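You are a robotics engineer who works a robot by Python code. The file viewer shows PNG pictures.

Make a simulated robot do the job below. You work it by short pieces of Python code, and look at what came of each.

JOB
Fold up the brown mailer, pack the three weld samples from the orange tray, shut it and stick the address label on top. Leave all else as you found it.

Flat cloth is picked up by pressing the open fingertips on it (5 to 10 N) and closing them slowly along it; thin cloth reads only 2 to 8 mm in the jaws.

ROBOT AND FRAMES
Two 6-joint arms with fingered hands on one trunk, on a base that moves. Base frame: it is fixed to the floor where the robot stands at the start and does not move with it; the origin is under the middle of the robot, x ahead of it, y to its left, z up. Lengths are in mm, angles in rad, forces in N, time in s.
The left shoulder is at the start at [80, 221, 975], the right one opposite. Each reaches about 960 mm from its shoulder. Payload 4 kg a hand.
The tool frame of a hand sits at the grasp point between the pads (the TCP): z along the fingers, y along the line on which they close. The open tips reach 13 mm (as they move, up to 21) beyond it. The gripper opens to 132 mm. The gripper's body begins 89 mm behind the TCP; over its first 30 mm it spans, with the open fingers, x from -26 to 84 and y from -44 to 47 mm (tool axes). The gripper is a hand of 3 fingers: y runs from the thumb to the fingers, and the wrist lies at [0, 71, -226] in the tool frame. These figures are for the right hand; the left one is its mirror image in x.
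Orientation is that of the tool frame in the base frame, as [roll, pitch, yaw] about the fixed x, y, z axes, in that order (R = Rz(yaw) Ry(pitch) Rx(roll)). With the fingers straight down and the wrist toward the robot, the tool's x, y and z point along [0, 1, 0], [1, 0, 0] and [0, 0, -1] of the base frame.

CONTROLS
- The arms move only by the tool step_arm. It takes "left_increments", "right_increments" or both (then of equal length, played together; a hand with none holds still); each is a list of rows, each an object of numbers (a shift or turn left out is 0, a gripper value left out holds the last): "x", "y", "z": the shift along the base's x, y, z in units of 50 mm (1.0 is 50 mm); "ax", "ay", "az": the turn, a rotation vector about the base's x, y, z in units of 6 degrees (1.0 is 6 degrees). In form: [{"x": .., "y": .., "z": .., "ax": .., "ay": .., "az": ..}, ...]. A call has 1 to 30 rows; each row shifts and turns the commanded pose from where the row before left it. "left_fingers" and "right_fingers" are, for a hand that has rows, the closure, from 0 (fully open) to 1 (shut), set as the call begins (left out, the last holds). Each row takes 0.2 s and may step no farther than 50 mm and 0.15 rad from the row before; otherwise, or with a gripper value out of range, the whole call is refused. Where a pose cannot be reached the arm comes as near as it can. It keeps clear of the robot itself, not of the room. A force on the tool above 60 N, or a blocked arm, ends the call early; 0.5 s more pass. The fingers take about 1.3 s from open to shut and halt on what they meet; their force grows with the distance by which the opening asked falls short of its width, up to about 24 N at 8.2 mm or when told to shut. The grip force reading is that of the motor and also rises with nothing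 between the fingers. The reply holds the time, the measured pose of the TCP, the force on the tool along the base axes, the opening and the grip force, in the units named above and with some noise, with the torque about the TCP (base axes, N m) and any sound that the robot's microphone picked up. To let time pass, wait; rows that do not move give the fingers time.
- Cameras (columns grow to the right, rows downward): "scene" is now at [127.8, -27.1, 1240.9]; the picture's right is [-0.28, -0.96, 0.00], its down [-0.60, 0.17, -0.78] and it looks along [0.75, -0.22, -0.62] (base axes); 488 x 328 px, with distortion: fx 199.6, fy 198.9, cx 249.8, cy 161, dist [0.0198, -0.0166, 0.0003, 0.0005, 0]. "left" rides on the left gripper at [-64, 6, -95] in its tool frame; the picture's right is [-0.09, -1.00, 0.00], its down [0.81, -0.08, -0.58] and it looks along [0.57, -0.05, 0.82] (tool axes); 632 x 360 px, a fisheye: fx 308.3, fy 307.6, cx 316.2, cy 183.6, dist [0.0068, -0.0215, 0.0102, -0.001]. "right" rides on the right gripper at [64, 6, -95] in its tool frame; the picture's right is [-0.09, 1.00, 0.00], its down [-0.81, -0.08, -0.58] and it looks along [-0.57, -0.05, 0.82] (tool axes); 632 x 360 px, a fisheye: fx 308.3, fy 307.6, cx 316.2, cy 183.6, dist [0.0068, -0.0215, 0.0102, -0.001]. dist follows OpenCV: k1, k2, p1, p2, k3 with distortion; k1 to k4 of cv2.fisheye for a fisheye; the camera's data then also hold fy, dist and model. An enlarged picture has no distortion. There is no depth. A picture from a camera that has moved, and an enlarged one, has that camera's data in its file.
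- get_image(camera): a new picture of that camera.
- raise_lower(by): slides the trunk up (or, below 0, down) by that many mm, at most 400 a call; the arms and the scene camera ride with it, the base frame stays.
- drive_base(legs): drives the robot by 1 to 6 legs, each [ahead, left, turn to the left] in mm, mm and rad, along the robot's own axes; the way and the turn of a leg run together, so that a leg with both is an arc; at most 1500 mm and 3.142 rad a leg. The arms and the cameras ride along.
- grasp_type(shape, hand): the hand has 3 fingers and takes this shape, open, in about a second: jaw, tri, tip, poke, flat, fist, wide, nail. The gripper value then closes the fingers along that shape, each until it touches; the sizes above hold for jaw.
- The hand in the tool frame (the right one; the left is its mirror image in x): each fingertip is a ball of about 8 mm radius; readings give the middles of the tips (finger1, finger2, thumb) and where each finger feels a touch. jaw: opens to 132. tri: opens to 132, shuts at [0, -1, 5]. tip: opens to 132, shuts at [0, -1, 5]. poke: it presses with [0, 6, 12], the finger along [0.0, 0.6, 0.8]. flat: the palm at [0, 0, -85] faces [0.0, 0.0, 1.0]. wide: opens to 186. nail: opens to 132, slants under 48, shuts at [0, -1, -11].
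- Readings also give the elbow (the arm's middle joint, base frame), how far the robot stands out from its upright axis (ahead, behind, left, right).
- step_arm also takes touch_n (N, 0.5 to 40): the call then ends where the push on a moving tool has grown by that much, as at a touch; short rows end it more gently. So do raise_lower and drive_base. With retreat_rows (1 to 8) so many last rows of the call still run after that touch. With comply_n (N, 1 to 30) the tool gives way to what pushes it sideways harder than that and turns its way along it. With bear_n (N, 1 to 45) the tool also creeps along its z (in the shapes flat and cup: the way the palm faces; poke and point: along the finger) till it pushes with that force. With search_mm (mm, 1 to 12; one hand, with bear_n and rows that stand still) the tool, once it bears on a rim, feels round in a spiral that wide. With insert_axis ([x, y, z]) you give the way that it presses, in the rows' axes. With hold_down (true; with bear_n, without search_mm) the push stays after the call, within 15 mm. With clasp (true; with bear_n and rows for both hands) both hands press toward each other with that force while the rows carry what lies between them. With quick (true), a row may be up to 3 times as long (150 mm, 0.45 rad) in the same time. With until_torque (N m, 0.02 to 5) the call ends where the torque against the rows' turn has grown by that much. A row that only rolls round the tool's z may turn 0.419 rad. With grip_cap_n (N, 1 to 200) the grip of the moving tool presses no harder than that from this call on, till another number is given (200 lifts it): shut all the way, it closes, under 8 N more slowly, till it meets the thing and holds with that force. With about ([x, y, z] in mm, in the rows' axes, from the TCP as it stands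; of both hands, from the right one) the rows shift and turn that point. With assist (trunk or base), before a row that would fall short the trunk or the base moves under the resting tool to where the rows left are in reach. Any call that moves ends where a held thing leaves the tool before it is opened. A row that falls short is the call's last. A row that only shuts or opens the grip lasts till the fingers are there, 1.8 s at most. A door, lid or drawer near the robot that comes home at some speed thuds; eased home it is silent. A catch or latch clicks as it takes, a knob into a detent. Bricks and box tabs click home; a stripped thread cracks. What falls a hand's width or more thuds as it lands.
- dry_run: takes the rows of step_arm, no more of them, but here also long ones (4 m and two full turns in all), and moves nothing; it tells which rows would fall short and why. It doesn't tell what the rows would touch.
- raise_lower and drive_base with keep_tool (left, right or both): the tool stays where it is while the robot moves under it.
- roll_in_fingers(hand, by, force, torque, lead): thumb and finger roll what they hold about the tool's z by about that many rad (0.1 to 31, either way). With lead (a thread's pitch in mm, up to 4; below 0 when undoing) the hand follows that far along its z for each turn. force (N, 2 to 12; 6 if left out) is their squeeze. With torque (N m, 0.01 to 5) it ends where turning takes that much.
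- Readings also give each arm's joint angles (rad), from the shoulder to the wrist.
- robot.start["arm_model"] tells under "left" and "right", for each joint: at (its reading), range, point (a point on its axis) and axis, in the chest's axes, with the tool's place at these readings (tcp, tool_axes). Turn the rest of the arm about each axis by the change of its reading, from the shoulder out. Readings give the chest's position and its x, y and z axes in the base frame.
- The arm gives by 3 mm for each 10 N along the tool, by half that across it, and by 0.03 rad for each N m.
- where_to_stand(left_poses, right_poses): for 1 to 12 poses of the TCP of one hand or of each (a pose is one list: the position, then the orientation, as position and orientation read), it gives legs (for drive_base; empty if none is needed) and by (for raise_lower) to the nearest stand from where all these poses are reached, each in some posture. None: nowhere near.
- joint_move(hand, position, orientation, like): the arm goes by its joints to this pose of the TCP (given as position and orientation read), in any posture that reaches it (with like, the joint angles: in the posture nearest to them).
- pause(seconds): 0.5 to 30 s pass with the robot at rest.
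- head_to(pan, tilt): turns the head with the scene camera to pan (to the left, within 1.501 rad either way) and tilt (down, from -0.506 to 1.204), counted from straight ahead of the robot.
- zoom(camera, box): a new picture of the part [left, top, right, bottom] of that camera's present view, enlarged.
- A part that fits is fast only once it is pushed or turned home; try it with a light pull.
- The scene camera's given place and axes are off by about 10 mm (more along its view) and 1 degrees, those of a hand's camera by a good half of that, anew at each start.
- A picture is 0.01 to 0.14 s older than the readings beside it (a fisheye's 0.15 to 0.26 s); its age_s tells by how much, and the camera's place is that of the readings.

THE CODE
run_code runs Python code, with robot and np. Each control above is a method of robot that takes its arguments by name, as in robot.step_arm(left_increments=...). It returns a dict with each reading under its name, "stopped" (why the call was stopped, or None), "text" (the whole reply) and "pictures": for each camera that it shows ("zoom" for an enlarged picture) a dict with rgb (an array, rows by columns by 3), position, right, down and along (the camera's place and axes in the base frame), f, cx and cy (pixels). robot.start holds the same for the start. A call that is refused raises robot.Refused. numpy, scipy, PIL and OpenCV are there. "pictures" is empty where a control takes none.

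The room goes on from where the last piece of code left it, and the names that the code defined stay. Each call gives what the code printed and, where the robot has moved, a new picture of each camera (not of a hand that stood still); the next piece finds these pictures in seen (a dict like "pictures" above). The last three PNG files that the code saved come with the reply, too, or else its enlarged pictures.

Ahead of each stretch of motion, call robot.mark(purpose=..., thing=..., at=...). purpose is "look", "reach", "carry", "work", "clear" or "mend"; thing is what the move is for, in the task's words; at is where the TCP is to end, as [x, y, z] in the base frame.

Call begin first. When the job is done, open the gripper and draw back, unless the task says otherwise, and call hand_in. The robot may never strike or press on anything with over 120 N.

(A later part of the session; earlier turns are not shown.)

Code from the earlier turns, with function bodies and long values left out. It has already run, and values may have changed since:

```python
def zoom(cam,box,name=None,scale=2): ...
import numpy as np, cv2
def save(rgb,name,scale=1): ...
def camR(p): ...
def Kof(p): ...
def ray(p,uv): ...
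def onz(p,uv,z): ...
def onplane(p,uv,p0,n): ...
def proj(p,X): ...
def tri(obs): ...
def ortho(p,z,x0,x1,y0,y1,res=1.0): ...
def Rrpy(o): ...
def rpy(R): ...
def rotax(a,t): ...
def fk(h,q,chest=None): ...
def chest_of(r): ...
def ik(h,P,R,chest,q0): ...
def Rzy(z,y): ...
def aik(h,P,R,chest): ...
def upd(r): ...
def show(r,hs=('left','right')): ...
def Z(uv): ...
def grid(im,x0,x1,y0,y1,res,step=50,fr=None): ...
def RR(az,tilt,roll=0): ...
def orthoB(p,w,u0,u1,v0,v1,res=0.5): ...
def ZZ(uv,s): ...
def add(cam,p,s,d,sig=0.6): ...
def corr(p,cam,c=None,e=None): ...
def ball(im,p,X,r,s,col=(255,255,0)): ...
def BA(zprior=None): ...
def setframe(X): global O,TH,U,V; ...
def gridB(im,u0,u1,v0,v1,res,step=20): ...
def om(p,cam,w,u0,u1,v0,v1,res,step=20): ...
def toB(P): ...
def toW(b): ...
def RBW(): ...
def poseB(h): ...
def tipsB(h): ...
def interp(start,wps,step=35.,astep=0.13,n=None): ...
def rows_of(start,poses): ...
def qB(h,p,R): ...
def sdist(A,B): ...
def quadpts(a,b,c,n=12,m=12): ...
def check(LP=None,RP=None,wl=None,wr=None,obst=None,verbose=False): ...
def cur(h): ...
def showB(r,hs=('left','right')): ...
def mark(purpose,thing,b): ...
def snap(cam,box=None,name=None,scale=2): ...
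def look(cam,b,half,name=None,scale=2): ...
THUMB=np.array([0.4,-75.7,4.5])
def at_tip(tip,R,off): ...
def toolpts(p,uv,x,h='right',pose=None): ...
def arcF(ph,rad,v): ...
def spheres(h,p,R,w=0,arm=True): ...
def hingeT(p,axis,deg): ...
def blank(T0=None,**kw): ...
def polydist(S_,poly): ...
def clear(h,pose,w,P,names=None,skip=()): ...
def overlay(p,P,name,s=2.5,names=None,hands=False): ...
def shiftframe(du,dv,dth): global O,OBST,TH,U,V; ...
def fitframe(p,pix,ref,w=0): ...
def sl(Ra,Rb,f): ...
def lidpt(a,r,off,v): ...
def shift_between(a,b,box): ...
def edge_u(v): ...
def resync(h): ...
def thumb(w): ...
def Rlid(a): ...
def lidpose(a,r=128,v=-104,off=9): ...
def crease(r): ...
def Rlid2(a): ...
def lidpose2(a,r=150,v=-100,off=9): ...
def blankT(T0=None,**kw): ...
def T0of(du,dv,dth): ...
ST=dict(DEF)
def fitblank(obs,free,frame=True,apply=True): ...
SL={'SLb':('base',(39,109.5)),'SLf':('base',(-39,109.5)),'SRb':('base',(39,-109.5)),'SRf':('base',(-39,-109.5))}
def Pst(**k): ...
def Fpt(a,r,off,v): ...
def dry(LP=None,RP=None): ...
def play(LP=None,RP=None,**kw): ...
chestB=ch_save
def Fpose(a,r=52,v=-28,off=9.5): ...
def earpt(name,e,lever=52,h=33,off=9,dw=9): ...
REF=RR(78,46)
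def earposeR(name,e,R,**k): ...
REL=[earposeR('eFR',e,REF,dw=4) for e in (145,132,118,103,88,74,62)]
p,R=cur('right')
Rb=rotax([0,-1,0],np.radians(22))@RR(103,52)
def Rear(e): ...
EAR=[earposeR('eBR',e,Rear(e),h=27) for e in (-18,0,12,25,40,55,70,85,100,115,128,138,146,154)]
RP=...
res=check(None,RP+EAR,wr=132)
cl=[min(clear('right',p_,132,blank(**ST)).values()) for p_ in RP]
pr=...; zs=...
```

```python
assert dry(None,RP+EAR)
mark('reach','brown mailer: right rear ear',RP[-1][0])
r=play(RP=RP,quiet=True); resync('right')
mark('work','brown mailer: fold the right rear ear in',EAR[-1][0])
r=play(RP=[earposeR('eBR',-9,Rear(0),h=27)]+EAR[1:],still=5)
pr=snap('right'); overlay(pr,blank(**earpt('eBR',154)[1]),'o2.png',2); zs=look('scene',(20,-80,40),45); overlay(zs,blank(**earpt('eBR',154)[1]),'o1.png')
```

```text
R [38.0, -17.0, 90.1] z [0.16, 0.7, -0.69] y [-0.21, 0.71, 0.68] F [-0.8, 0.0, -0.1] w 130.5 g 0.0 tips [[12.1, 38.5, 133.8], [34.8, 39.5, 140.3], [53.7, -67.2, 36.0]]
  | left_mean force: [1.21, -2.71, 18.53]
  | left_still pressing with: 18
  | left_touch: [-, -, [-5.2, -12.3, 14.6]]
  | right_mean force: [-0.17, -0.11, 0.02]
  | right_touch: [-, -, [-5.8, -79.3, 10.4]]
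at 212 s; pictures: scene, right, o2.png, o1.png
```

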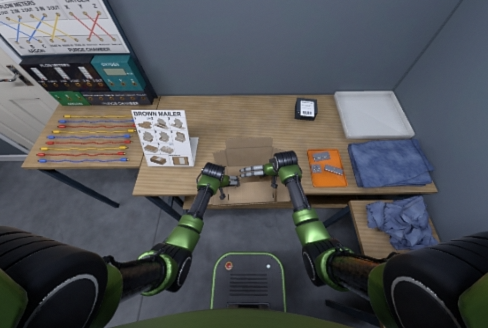

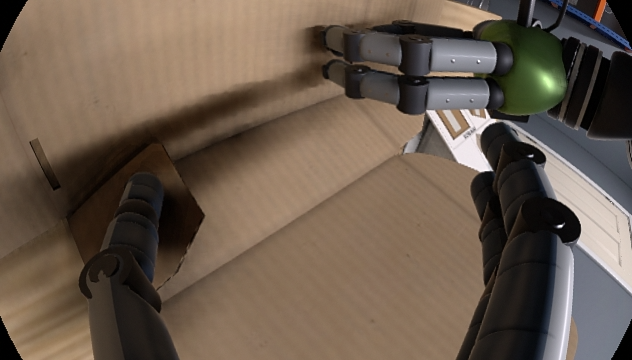

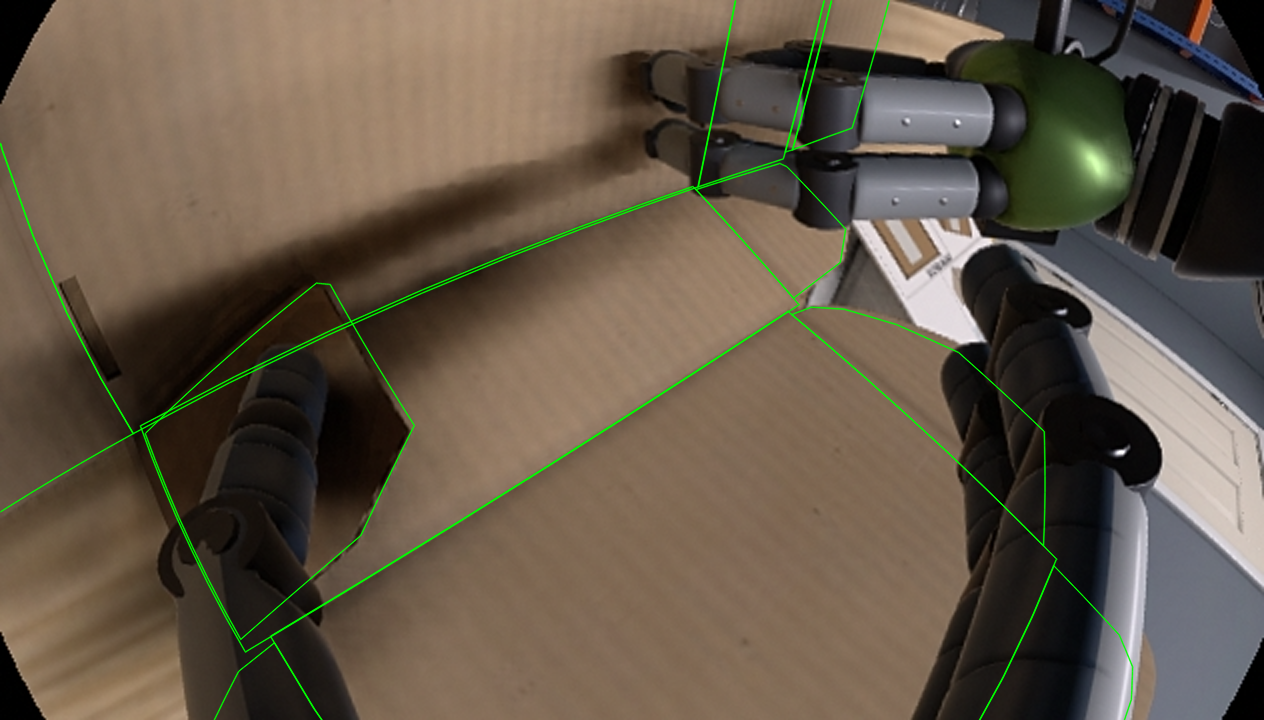

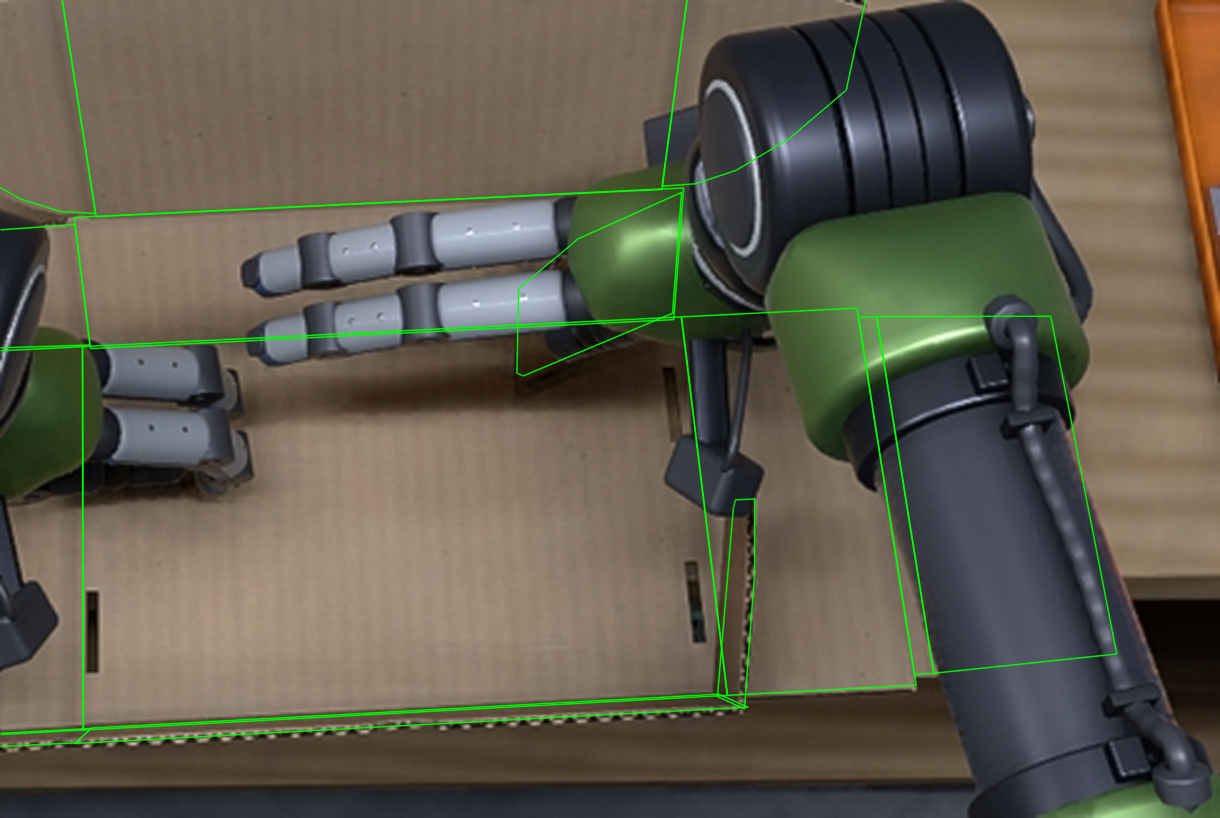

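```python
REL=[earposeR('eBR',e,Rear(e),h=27,dw=5) for e in (146,132,118,103,88,74,60)]
mark('clear','brown mailer: let the ear spring back',REL[-1][0])
r=play(RP=REL,still=2)
ST.update(eBR=82,B=70)
pr=snap('right'); overlay(pr,blank(**ST),'o2.png',2)
zs=look('scene',(10,-40,40),60); overlay(zs,blank(**ST),'o1.png')
def sidepose(h,th,yang,w,vT,u=-50,tilt=80,az=0,split=0.6):
    """thumb on the flat outer wall at |v|=vT; y at yang (deg from outward toward up)"""
    s=1 if h=='left' else -1; ya=np.radians(yang); z=RR(az*-s,tilt)[:,2]
    R=Rzy(z,[0,s*np.cos(ya),np.sin(ya)])
    return at_tip((u,s*vT,8.0),R,thumb(w)),R
def innerangle(h,pose,w,split=0.6):
    n='L' if h=='left' else 'R'; S_=spheres(h,*pose,w,False)[[0,1,2,3,9,10,11,12]]
    for th in np.arange(178,-25,-1.):
        P=Pst(**{'b'+n:th*split,'i'+n:th*(1-split)})
        if polydist(S_,P['i'+n]).min()<0.8: return th
for ya,w,vT in ((-36,44,170),(-25,44,173),(-10,44,173),(5,44,171),(20,44,168),(35,44,164),(50,44,160),(62,44,158),(80,28,158),(100,12,158),(110,8,158)):
    ps_=sidepose('right',0,ya,w,vT); q,mg=qB('right',*ps_); S_=spheres('right',*ps_,w,False)
    print(ya,w,innerangle('right',ps_,w),round(mg,2),(fk('right',q,chestB())[2][3]-chestB()[0]).round(0),S_[[0,9],:3].round(0).tolist(),clear('right',ps_,w,blank(**ST),['F','eFR','oR']))
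print(edge_u(-230))
```

```text
R [14.5, -97.5, 85.7] z [0.12, 0.74, -0.66] y [-0.32, 0.66, 0.68] F [0.7, -0.5, 0.2] w 130.4 g 0.1 tips [[-19.6, -46.5, 129.2], [2.5, -43.3, 137.1], [38.5, -144.0, 31.3]]
  | left_mean force: [0.99, -2.39, 18.38]
  | left_still pressing with: 18
  | left_touch: [-, -, [-5.3, -11.8, 15.1]]
  | right_mean force: [0.34, -0.39, -0.42]
Traceback (most recent call last):
  File "code85", line 20, in <module>
    print(ya,w,innerangle('right',ps_,w),round(mg,2),(fk('right',q,chestB())[2][3]-chestB()[0]).round(0),S_[[0,9],:3].round(0).tolist(),clear('right',ps_,w,blank(**ST),['F','eFR','oR']))
                                                      ~~^^^^^^^^^^^^^^^^^^^^
TypeError: 'NoneType' object is not subscriptable
at 214 s; pictures: scene, right, o2.png, o1.png
```

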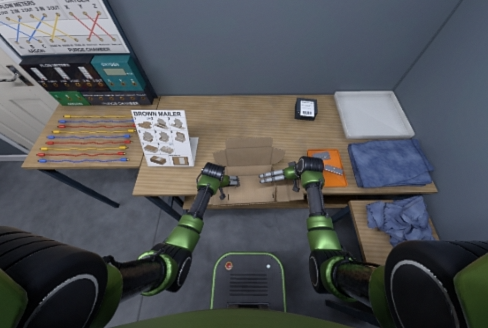

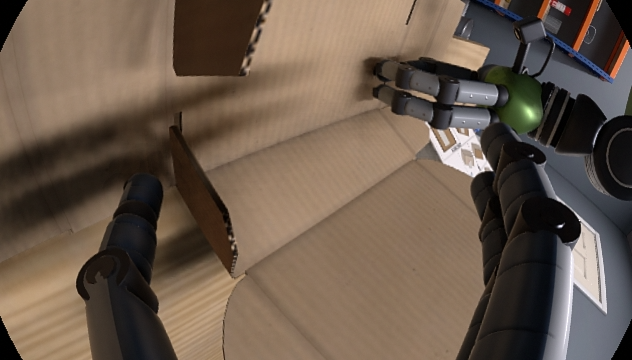

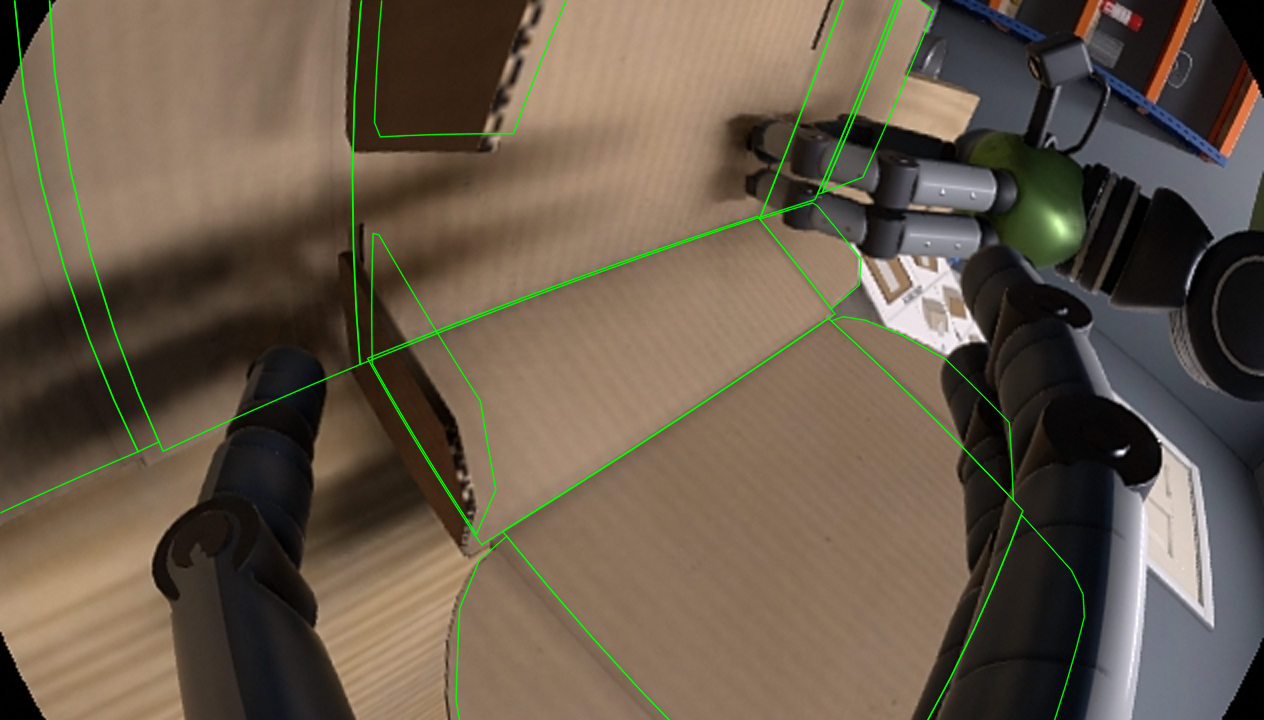

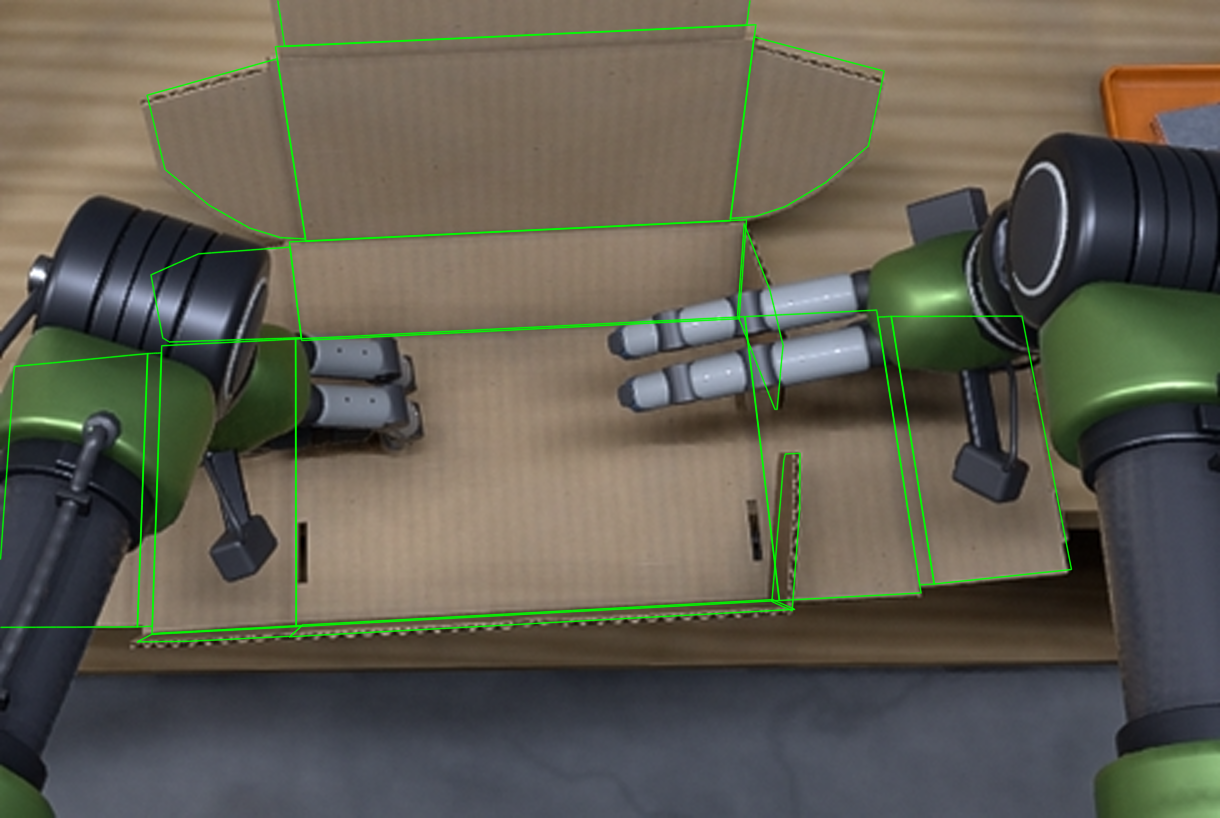

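```python
ST.update(eBR=81,B=71)
c0=chestB()[0]
for tilt in (55,62,70):
  for az in (-20,-10,0,10):
    s=''
    for ya,w,vT in ((-36,44,170),(-10,44,173),(20,44,168),(62,44,158),(105,10,158)):
        ps_=sidepose('right',0,ya,w,vT,tilt=tilt,az=az); q,mg=qB('right',*ps_)
        s+='      --      ' if q is None else ' %3d (%4d,%4d)'%(mg*100,*(fk('right',q,chestB())[2][3]-c0)[:2])
    print(tilt,az,s)
print(edge_u(-230))
```

```text
55 -20   33 ( -48,-226)  72 ( -55,-210)  73 ( -53,-218)  78 ( -34,-238)  77 (   8,-248)
55 -10   77 ( -35,-199)  76 ( -36,-190)  76 ( -41,-198)  78 ( -36,-225)  84 (  -8,-250)
55 0   83 (  -9,-189)  83 (  -9,-186)  81 ( -17,-191)  80 ( -28,-213)  81 ( -22,-246)
55 10   72 (  19,-196)  68 (  20,-196)  71 (  10,-196)  84 ( -13,-207)  79 ( -31,-237)
62 -20   57 ( -28,-231)  74 ( -50,-214)  72 ( -58,-221)  75 ( -43,-247)  86 (   2,-255)
62 -10   59 ( -17,-204)  78 ( -29,-191)  75 ( -44,-197)  74 ( -49,-229)  81 ( -17,-257)
62 0   82 (   9,-196)  85 (   0,-188)  81 ( -17,-188)  76 ( -41,-212)  77 ( -34,-251)
62 10   61 (  39,-208)  63 (  32,-202)  73 (  12,-195)  80 ( -25,-202)  76 ( -43,-237)
70 -20   73 (  10,-232)  65 ( -33,-219)  72 ( -55,-226)  74 ( -46,-256)  86 (   2,-261)
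70 -10   42 (  18,-214)  83 ( -12,-196)  75 ( -40,-197)  72 ( -56,-234)  80 ( -20,-264)
70 0   65 (  45,-215)  77 (  18,-197)  82 ( -12,-187)  73 ( -50,-211)  75 ( -40,-256)
70 10   47 (  79,-236)  56 (  52,-216)  73 (  19,-196)  78 ( -32,-197)  74 ( -50,-237)
-34.73114065868705
at 214 s; pictures: none, as the robot has not moved
```

```python
def SP(h,ya,w,vT,u=-46,dw=0,tilt=66): 
    p,R=sidepose(h,0,ya,w,vT,u=u,tilt=tilt,az=3); return p+[0,0,dw],R
for ya,w,vT in ((-38,44,171),(-30,44,173),(-20,44,173),(-10,44,173),(5,44,171),(20,44,168),(35,44,164),(50,44,160),(62,44,158),(75,30,158),(90,18,158),(100,12,158),(110,10,158)):
    ps_=SP('right',ya,w,vT); q,mg=qB('right',*ps_); S_=spheres('right',*ps_,w,False)
    print(ya,w,innerangle('right',ps_,w),round(mg,2),(fk('right',q,chestB())[2][3]-chestB()[0]).round(0),S_[[0,9],:3].round(0).tolist(),clear('right',ps_,w,blank(**ST),['F','eFR','oR']))
p,R=cur('right'); A0p=SP('right',-42,44,171,u=-88,dw=7)
RP=interp((p,R),[(p+[-5,-60,25],sl(R,A0p[1],0.12),2),((-20,-205,105),sl(R,A0p[1],0.5),5),((-85,-205,65),sl(R,A0p[1],0.85),4),(A0p[0]+[-10,0,15],A0p[1],2),(A0p[0],A0p[1],1),SP('right',-42,44,171,u=-46,dw=6)+(3,)])
res=check(None,RP,wr=44); print([min(clear('right',p_,90 if i<5 else 44,blank(**ST)).values()) for i,p_ in enumerate(RP)]); print([((fk('right',qB('right',*p_)[0],chestB())[2][3]-c0)[:2]).astype(int).tolist() for p_ in RP]); print(dry(None,RP))
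```

```text
-38 44 -4.0 0.68 [  38. -210. -376.] [[-54.0, -227.0, -16.0], [-62.0, -213.0, -34.0]] {'F': 39.6, 'eFR': 39.7, 'oR': -0.6}
-30 44 5.0 0.7 [  34. -206. -375.] [[-50.0, -232.0, -9.0], [-60.0, -221.0, -28.0]] {'F': 40.7, 'eFR': 41.0, 'oR': -0.5}
-20 44 16.0 0.73 [  27. -202. -374.] [[-46.0, -234.0, -0.0], [-56.0, -226.0, -21.0]] {'F': 40.0, 'eFR': 40.5, 'oR': -0.3}
-10 44 25.0 0.76 [  20. -197. -373.] [[-42.0, -234.0, 9.0], [-52.0, -231.0, -13.0]] {'F': 39.7, 'eFR': 40.3, 'oR': -0.1}
5 44 39.0 0.83 [   9. -193. -371.] [[-37.0, -230.0, 22.0], [-46.0, -232.0, -0.0]] {'F': 37.9, 'eFR': 38.6, 'oR': 0.2}
20 44 54.0 0.85 [  -4. -190. -369.] [[-31.0, -221.0, 35.0], [-40.0, -229.0, 14.0]] {'F': 36.0, 'eFR': 36.7, 'oR': 0.5}
35 44 74.0 0.81 [ -18. -192. -366.] [[-27.0, -208.0, 46.0], [-34.0, -221.0, 27.0]] {'F': 34.0, 'eFR': 34.6, 'oR': 0.8}
50 44 93.0 0.79 [ -31. -199. -364.] [[-23.0, -192.0, 55.0], [-29.0, -209.0, 41.0]] {'F': 32.8, 'eFR': 33.4, 'oR': 1.1}
62 44 107.0 0.77 [ -40. -208. -362.] [[-21.0, -177.0, 61.0], [-25.0, -198.0, 50.0]] {'F': 33.2, 'eFR': 33.8, 'oR': 1.3}
75 30 128.0 0.76 [ -44. -221. -361.] [[-27.0, -159.0, 52.0], [-28.0, -182.0, 45.0]] {'F': 24.5, 'eFR': 27.3, 'oR': 1.7}
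90 18 147.0 0.76 [ -44. -236. -361.] [[-33.0, -146.0, 39.0], [-32.0, -170.0, 39.0]] {'F': 20.7, 'eFR': 17.7, 'oR': 0.2}
100 12 158.0 0.76 [ -41. -245. -362.] [[-37.0, -141.0, 31.0], [-34.0, -164.0, 35.0]] {'F': 21.7, 'eFR': 11.0, 'oR': -0.6}
110 10 165.0 0.77 [ -37. -252. -362.] [[-39.0, -137.0, 26.0], [-34.0, -159.0, 34.0]] {'F': 12.0, 'eFR': 3.7, 'oR': -0.3}
min: jointL 72 jointR -2 | hands 149 | obstL 192 obstR 93 | lowL 4 lowR -38 at [0, 11, 0, 0, 27, 0, 27] of 28
[24.4, 45.1, 48.9, 43.3, 39.3, 44.9, 44.7, 44.7, 46.5, 49.9, 54.6, 60.3, 61.6, 64.3, 61.7, 54.9, 48.9, 44.4, 41.4, 40.1, 33.9, 31.7, 29.1, 30.0, 12.2, 6.0, 5.1, 1.9]
[[93, -228], [86, -228], [78, -227], [66, -225], [53, -223], [40, -222], [27, -220], [13, -219], [0, -217], [-13, -216], [-25, -214], [-36, -212], [-51, -210], [-63, -208], [-73, -204], [-80, -199], [-84, -193], [-84, -184], [-80, -173], [-72, -161], [-58, -157], [-41, -155], [-22, -158], [-1, -165], [13, -183], [18, -192], [24, -200], [33, -208]]
DRY: right hand would fall short: row 13, 14, 15, 16, 17, 18, 24, 27 (row 13: joint 6 at its end (1 is at the shoulder); short by 9.0 mm and 0.105 rad; another posture of the arm reaches the last pose; with assist the robot looks for a place from which the rows are in reach)
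False
at 214 s; pictures: scene
```

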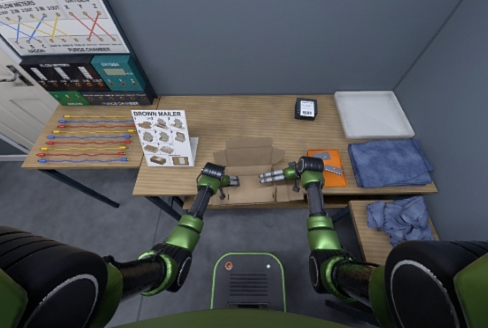

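```python
RP=interp((p,R),[(p+[-3,-45,25],sl(R,RR(50,58),0.3),2),((5,-175,115),RR(50,58),2),((-15,-180,100),RR(8,62),3),((-40,-195,65),SP('right',30,44,170)[1],3),((-82,-200,35),SP('right',-10,44,170)[1],3),(A0p[0]+[-6,0,4],A0p[1],2),(A0p[0],A0p[1],1),SP('right',-42,44,171,u=-46,dw=6)+(3,)],astep=0.145)
res=check(None,RP,wr=44); print([min(clear('right',p_,100 if i<5 else 44,blank(**ST)).values()) for i,p_ in enumerate(RP)]); print([((fk('right',qB('right',*p_)[0],chestB())[2][3]-c0)[:2]).astype(int).tolist() for p_ in RP]); print(len(RP),dry(None,RP[:30]),dry(None,RP))
```

```text
min: jointL 72 jointR 55 | hands 154 | obstL 192 obstR 91 | lowL 4 lowR -38 at [0, 6, 0, 0, 22, 0, 33] of 34
[27.7, 49.2, 54.6, 55.8, 55.3, 58.6, 62.0, 59.7, 57.5, 55.6, 54.0, 52.7, 51.6, 49.2, 47.2, 45.5, 44.1, 42.1, 39.0, 36.4, 34.5, 34.1, 33.7, 28.4, 19.3, 14.8, 14.4, 16.8, 19.0, 19.3, 12.2, 6.0, 5.1, 1.9]
[[94, -229], [88, -230], [82, -229], [75, -228], [68, -226], [62, -224], [55, -222], [35, -216], [17, -211], [0, -208], [-16, -208], [-29, -211], [-39, -217], [-40, -212], [-40, -207], [-40, -202], [-39, -197], [-38, -192], [-36, -188], [-34, -185], [-31, -182], [-30, -177], [-27, -173], [-24, -169], [-20, -166], [-15, -163], [-10, -165], [-4, -168], [1, -171], [8, -176], [13, -183], [18, -192], [24, -200], [33, -208]]
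34 True True
at 214 s; pictures: scene
```

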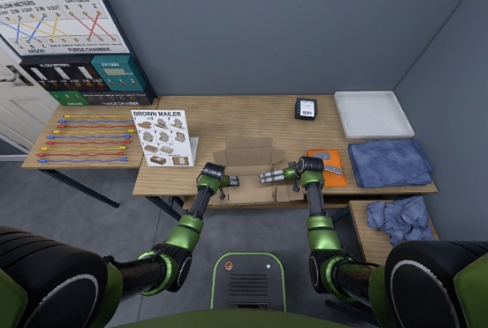

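```python
mark('reach','brown mailer: right side panel',RP[-1][0])
r=robot.grasp_type(shape='jaw',hand='right'); upd(r)
r=play(RP=RP[:30],rf=1-44/132.,quiet=True)
r=play(RP=RP[30:],still=2); print(r['right_fingertips'])
pr=snap('right'); overlay(pr,blank(**ST),'o2.png',2)
zs=look('scene',(-30,-150,20),45); overlay(zs,blank(**ST),'o1.png')
```

```text
R [-58.9, -193.6, -3.8] z [0.91, 0.05, -0.41] y [-0.22, -0.78, -0.59] F [0.5, -0.2, -0.1] w 44.6 g 0.0 tips [[-56.4, -224.8, -15.8], [-64.8, -208.4, -31.3], [-48.1, -169.9, 13.1]]
  | left_mean force: [0.36, -2.04, 17.5]
  | left_still pressing with: 18
  | left_touch: [-, -, [-5.6, -12.0, 14.1]]
  | right_mean force: [0.86, 0.2, -0.06]
[[12.1, 30.7, 5.6], [-11.9, 29.0, 5.2], [0.6, -30.8, 4.1]]
at 223 s; pictures: scene, right, o2.png, o1.png
```

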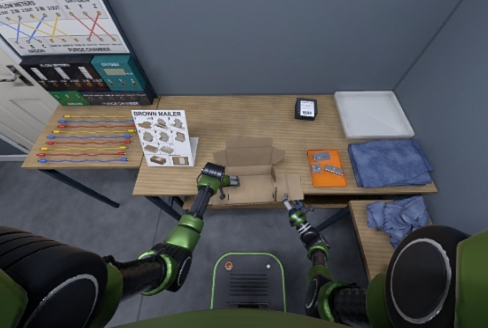

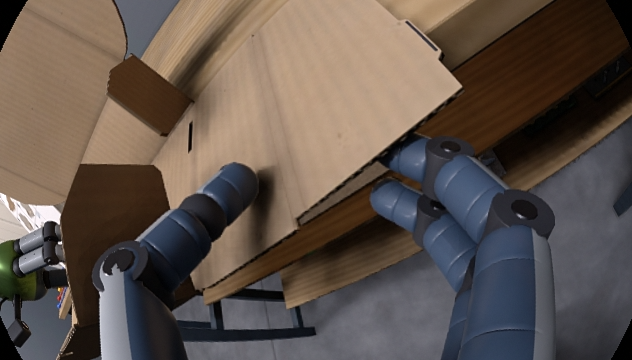

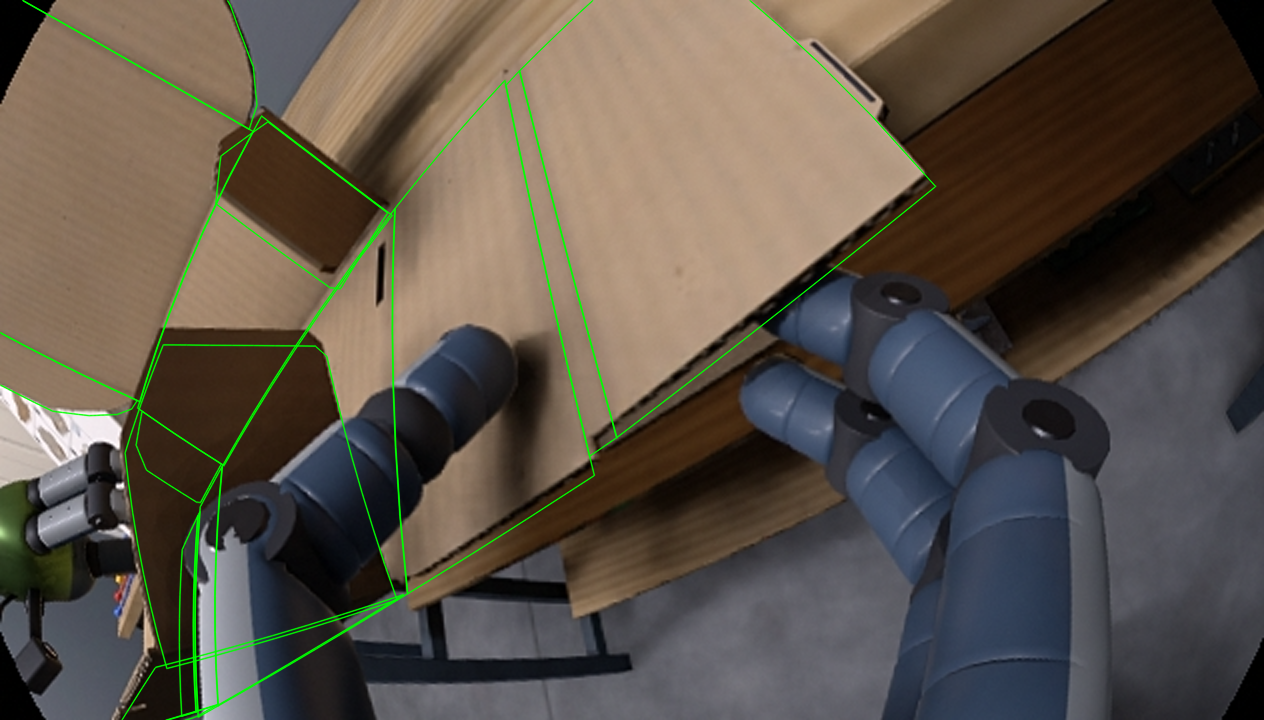

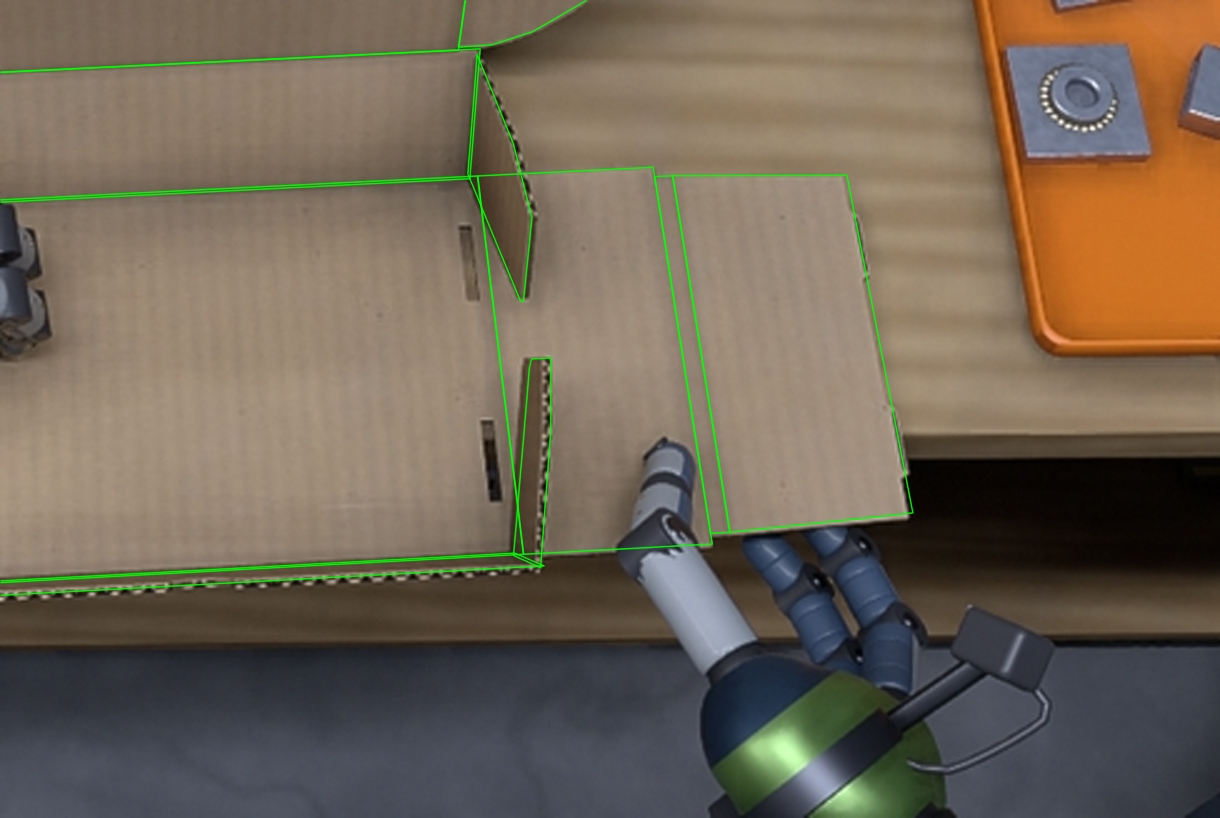

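```python
seq=[(-40,171,-41,3),(-36,172,-41,0.5),(-29,173,-41,-0.5),(-21,173,-41,-1),(-13,173,-41,-1),(-5,172,-41,-1),(3,171,-41,-1),(11,170,-41,-1),(19,168,-41,-1),(27,166,-41,-1),(35,164,-41,-0.5),(43,162,-41,0),(51,160,-41,0),(57,159,-41,0),(62,158,-41,0)]
RP=[SP('right',ya,44,vT,u=u,dw=dw) for ya,vT,u,dw in seq]
mark('work','brown mailer: pre-fold the right inner wall',RP[-1][0])
r=play(RP=RP,still=2)
pr=snap('right'); overlay(pr,Pst(bR=64,iR=43),'o2.png',2)
zs=look('scene',(-30,-150,20),45); overlay(zs,Pst(bR=64,iR=43),'o1.png')
```

```text
R [-33.6, -174.8, 35.0] z [0.91, 0.04, -0.41] y [0.38, -0.49, 0.79] F [0.4, -2.4, 1.8] w 39.6 g 1.2 tips [[-15.5, -178.1, 60.8], [-21.6, -198.1, 49.3], [-40.9, -161.3, 12.5]]
  | left_mean force: [0.78, -0.75, 16.79]
  | left_still pressing with: 18
  | left_touch: [-, -, [-4.3, -11.6, 14.8]]
  | right_mean force: [0.8, -2.49, 2.12]
  | right_touch: [[15.9, 23.9, 6.7], -, [-5.1, -47.6, -17.2]]
at 226 s; pictures: scene, right, o2.png, o1.png
```

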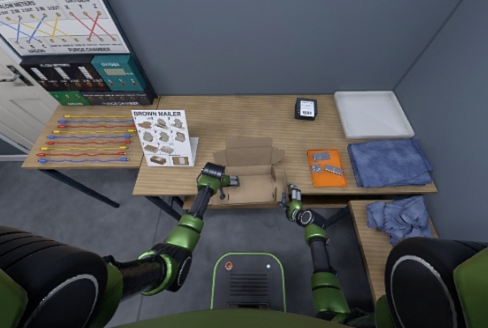

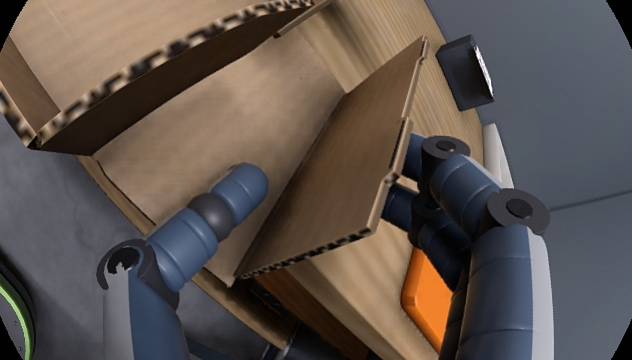

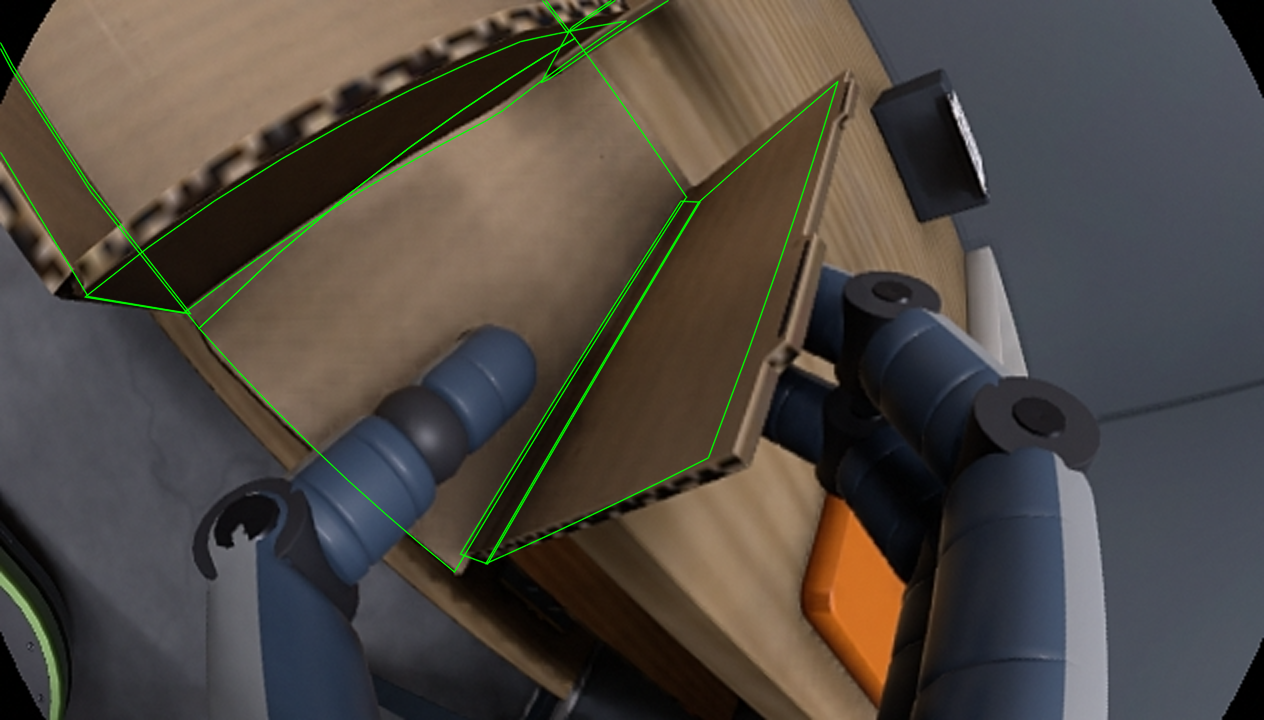

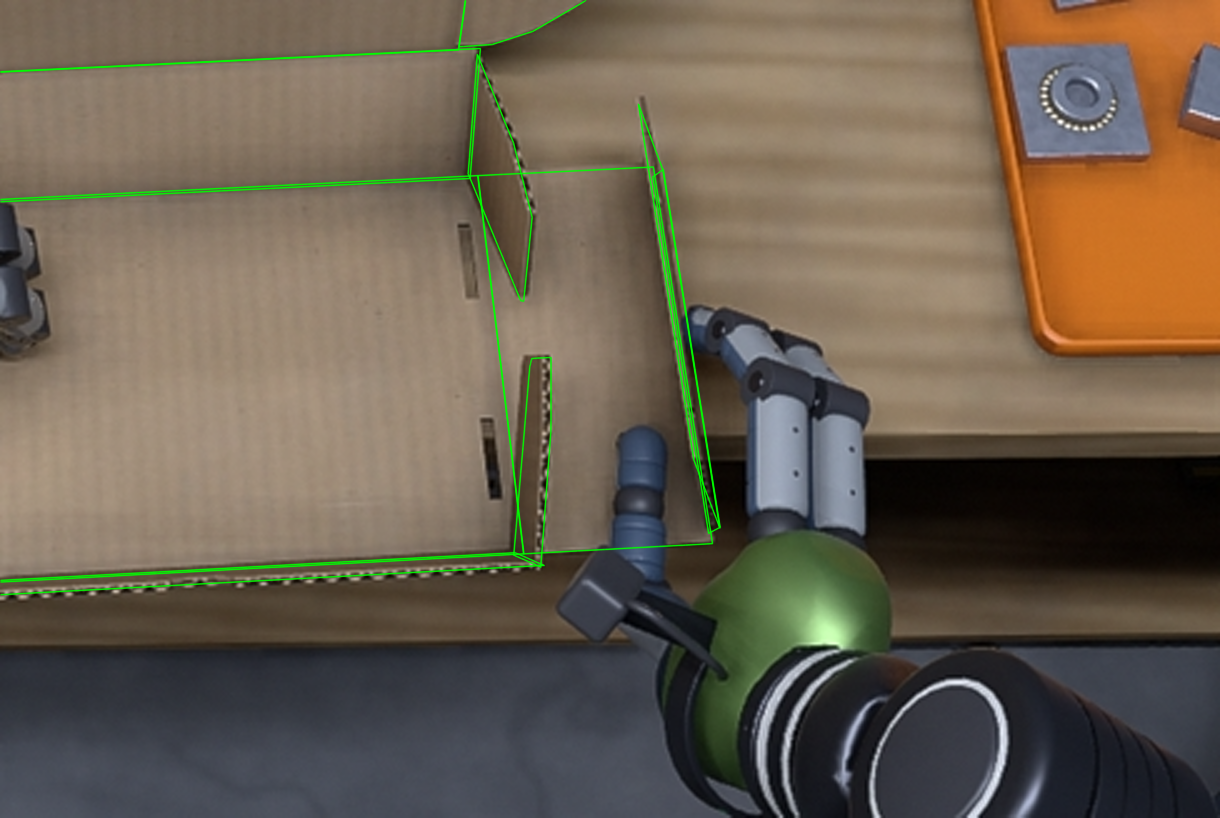

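```python
r=play(RP=[SP('right',70,32,158,u=-41,dw=2,tilt=63),SP('right',78,30,158,u=-41,dw=2,tilt=60)],rf=1-30/132.,quiet=True)
r=play(RP=[SP('right',86,16,158,u=-41,dw=2,tilt=57),SP('right',94,12,158,u=-41,dw=2,tilt=55),SP('right',101,12,158,u=-41,dw=2,tilt=54)],rf=1-11/132.,still=5)
pr=snap('right'); overlay(pr,Pst(bR=95,iR=62),'o2.png',2)
zs=look('scene',(-30,-150,20),45); overlay(zs,Pst(bR=95,iR=62),'o1.png')
```

```text
Traceback (most recent call last):
  File "code91", line 2, in <module>
    r=play(RP=[SP('right',70,32,158,u=-41,dw=2,tilt=63),SP('right',78,30,158,u=-41,dw=2,tilt=60)],rf=1-30/132.,quiet=True)
  File "code71", line 15, in play
    r=_play(LP,RP,**kw)
Refused: row 2 steps farther than a row can; nothing moved
at 226 s; pictures: scene
```

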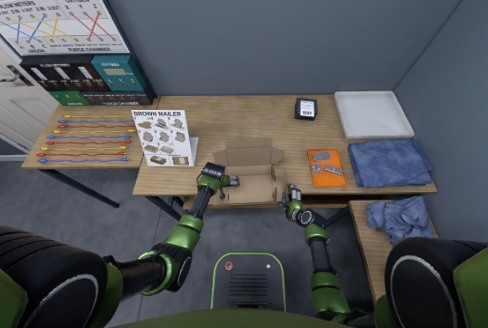

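```python
def fine(h,L,step=35,astep=0.14): return interp(cur(h),L,step=step,astep=astep)
r=play(RP=fine('right',[SP('right',70,32,158,u=-41,dw=2,tilt=63),SP('right',78,30,158,u=-41,dw=2,tilt=60)]),rf=1-30/132.,quiet=True)
r=play(RP=fine('right',[SP('right',86,16,158,u=-41,dw=2,tilt=57),SP('right',94,12,158,u=-41,dw=2,tilt=55),SP('right',101,12,158,u=-41,dw=2,tilt=54)]),rf=1-11/132.,still=5)
pr=snap('right'); overlay(pr,Pst(bR=95,iR=62),'o2.png',2)
zs=look('scene',(-30,-150,20),45); overlay(zs,Pst(bR=95,iR=62),'o1.png')
```

```text
R [-34.7, -150.9, 31.3] z [0.82, 0.01, -0.57] y [0.56, 0.2, 0.81] F [4.7, 9.3, 14.6] w 17.3 g 18.3 tips [[-17.2, -134.4, 46.1], [-28.6, -160.8, 37.8], [-38.8, -152.9, 21.9]]
  | left_mean force: [-2.8, -5.15, 17.21]
  | left_still pressing with: 18
  | left_touch: [-, -, [-5.0, -9.8, 13.8]]
  | right_mean force: [2.43, 8.87, 15.21]
  | right_touch: [[15.7, 24.9, 14.7], [-7.2, 4.1, 10.2], [-2.4, -28.2, -19.1]]
at 231 s; pictures: scene, right, o2.png, o1.png
```

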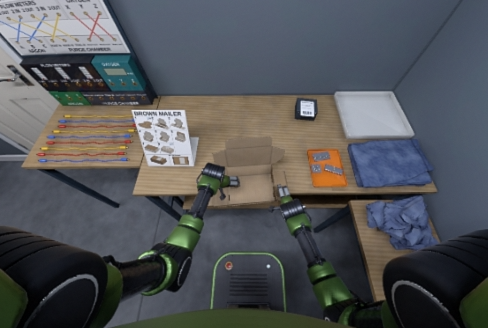

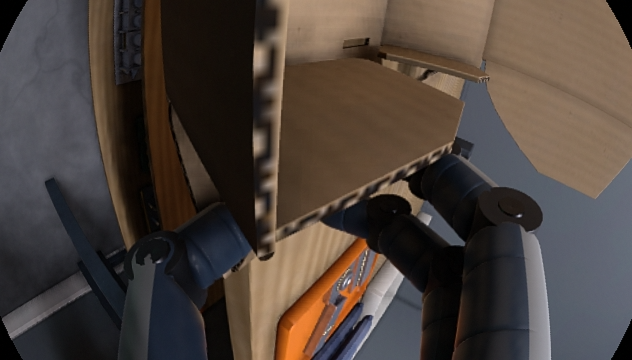

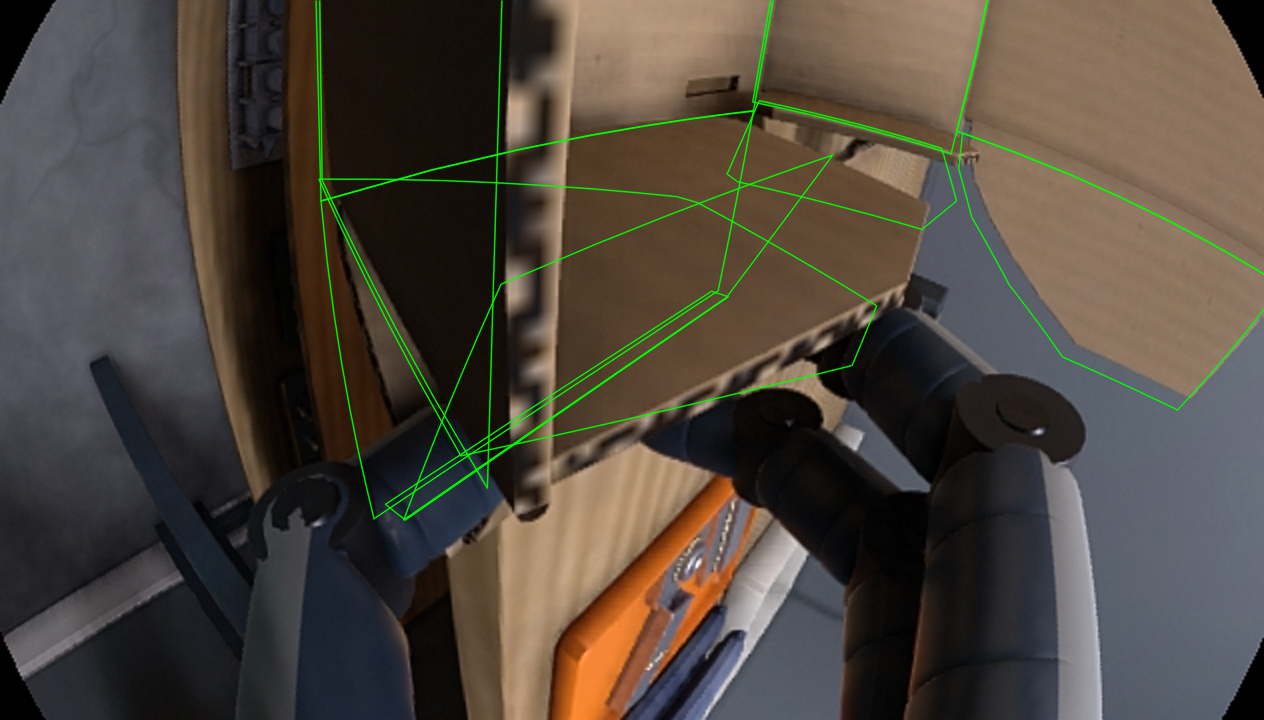

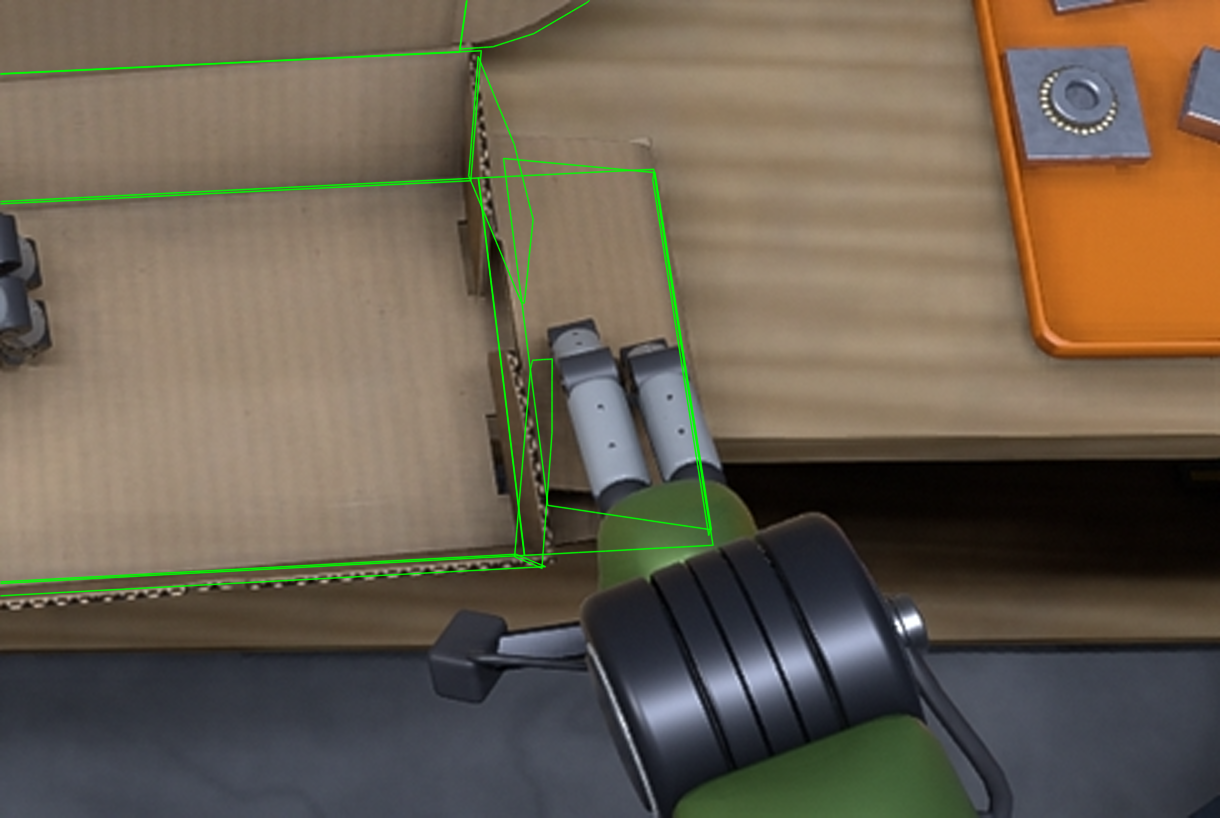

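```python
mark('clear','brown mailer: let the inner wall spring back',SP('right',40,60,160)[0])
r=play(RP=fine('right',[SP('right',90,24,158,u=-41,dw=5,tilt=57),SP('right',78,36,158,u=-41,dw=5,tilt=60)]),rf=1-34/132.,quiet=True)
r=play(RP=fine('right',[SP('right',62,50,158,u=-41,dw=5,tilt=63),SP('right',45,62,158,u=-41,dw=6,tilt=65),SP('right',28,62,158,u=-41,dw=7,tilt=66)]),rf=1-62/132.,still=3)
pr=snap('right'); overlay(pr,Pst(bR=45,iR=35),'o2.png',2)
zs=look('scene',(-30,-150,20),45); overlay(zs,Pst(bR=45,iR=35),'o1.png')
```

```text
R [-35.6, -194.6, 30.6] z [0.91, 0.05, -0.41] y [0.22, -0.89, 0.39] F [0.2, -0.1, 0.4] w 62.0 g 0.0 tips [[-18.0, -223.8, 53.3], [-26.6, -235.1, 33.9], [-41.0, -159.5, 13.4]]
  | left_mean force: [-2.5, -3.88, 18.05]
  | left_still pressing with: 18
  | left_touch: [-, -, [-4.9, -11.5, 14.8]]
  | right_mean force: [0.08, 0.35, 0.4]
  | right_touch: [[3.9, 47.2, -0.1], -, -]
at 236 s; pictures: scene, right, o2.png, o1.png
```

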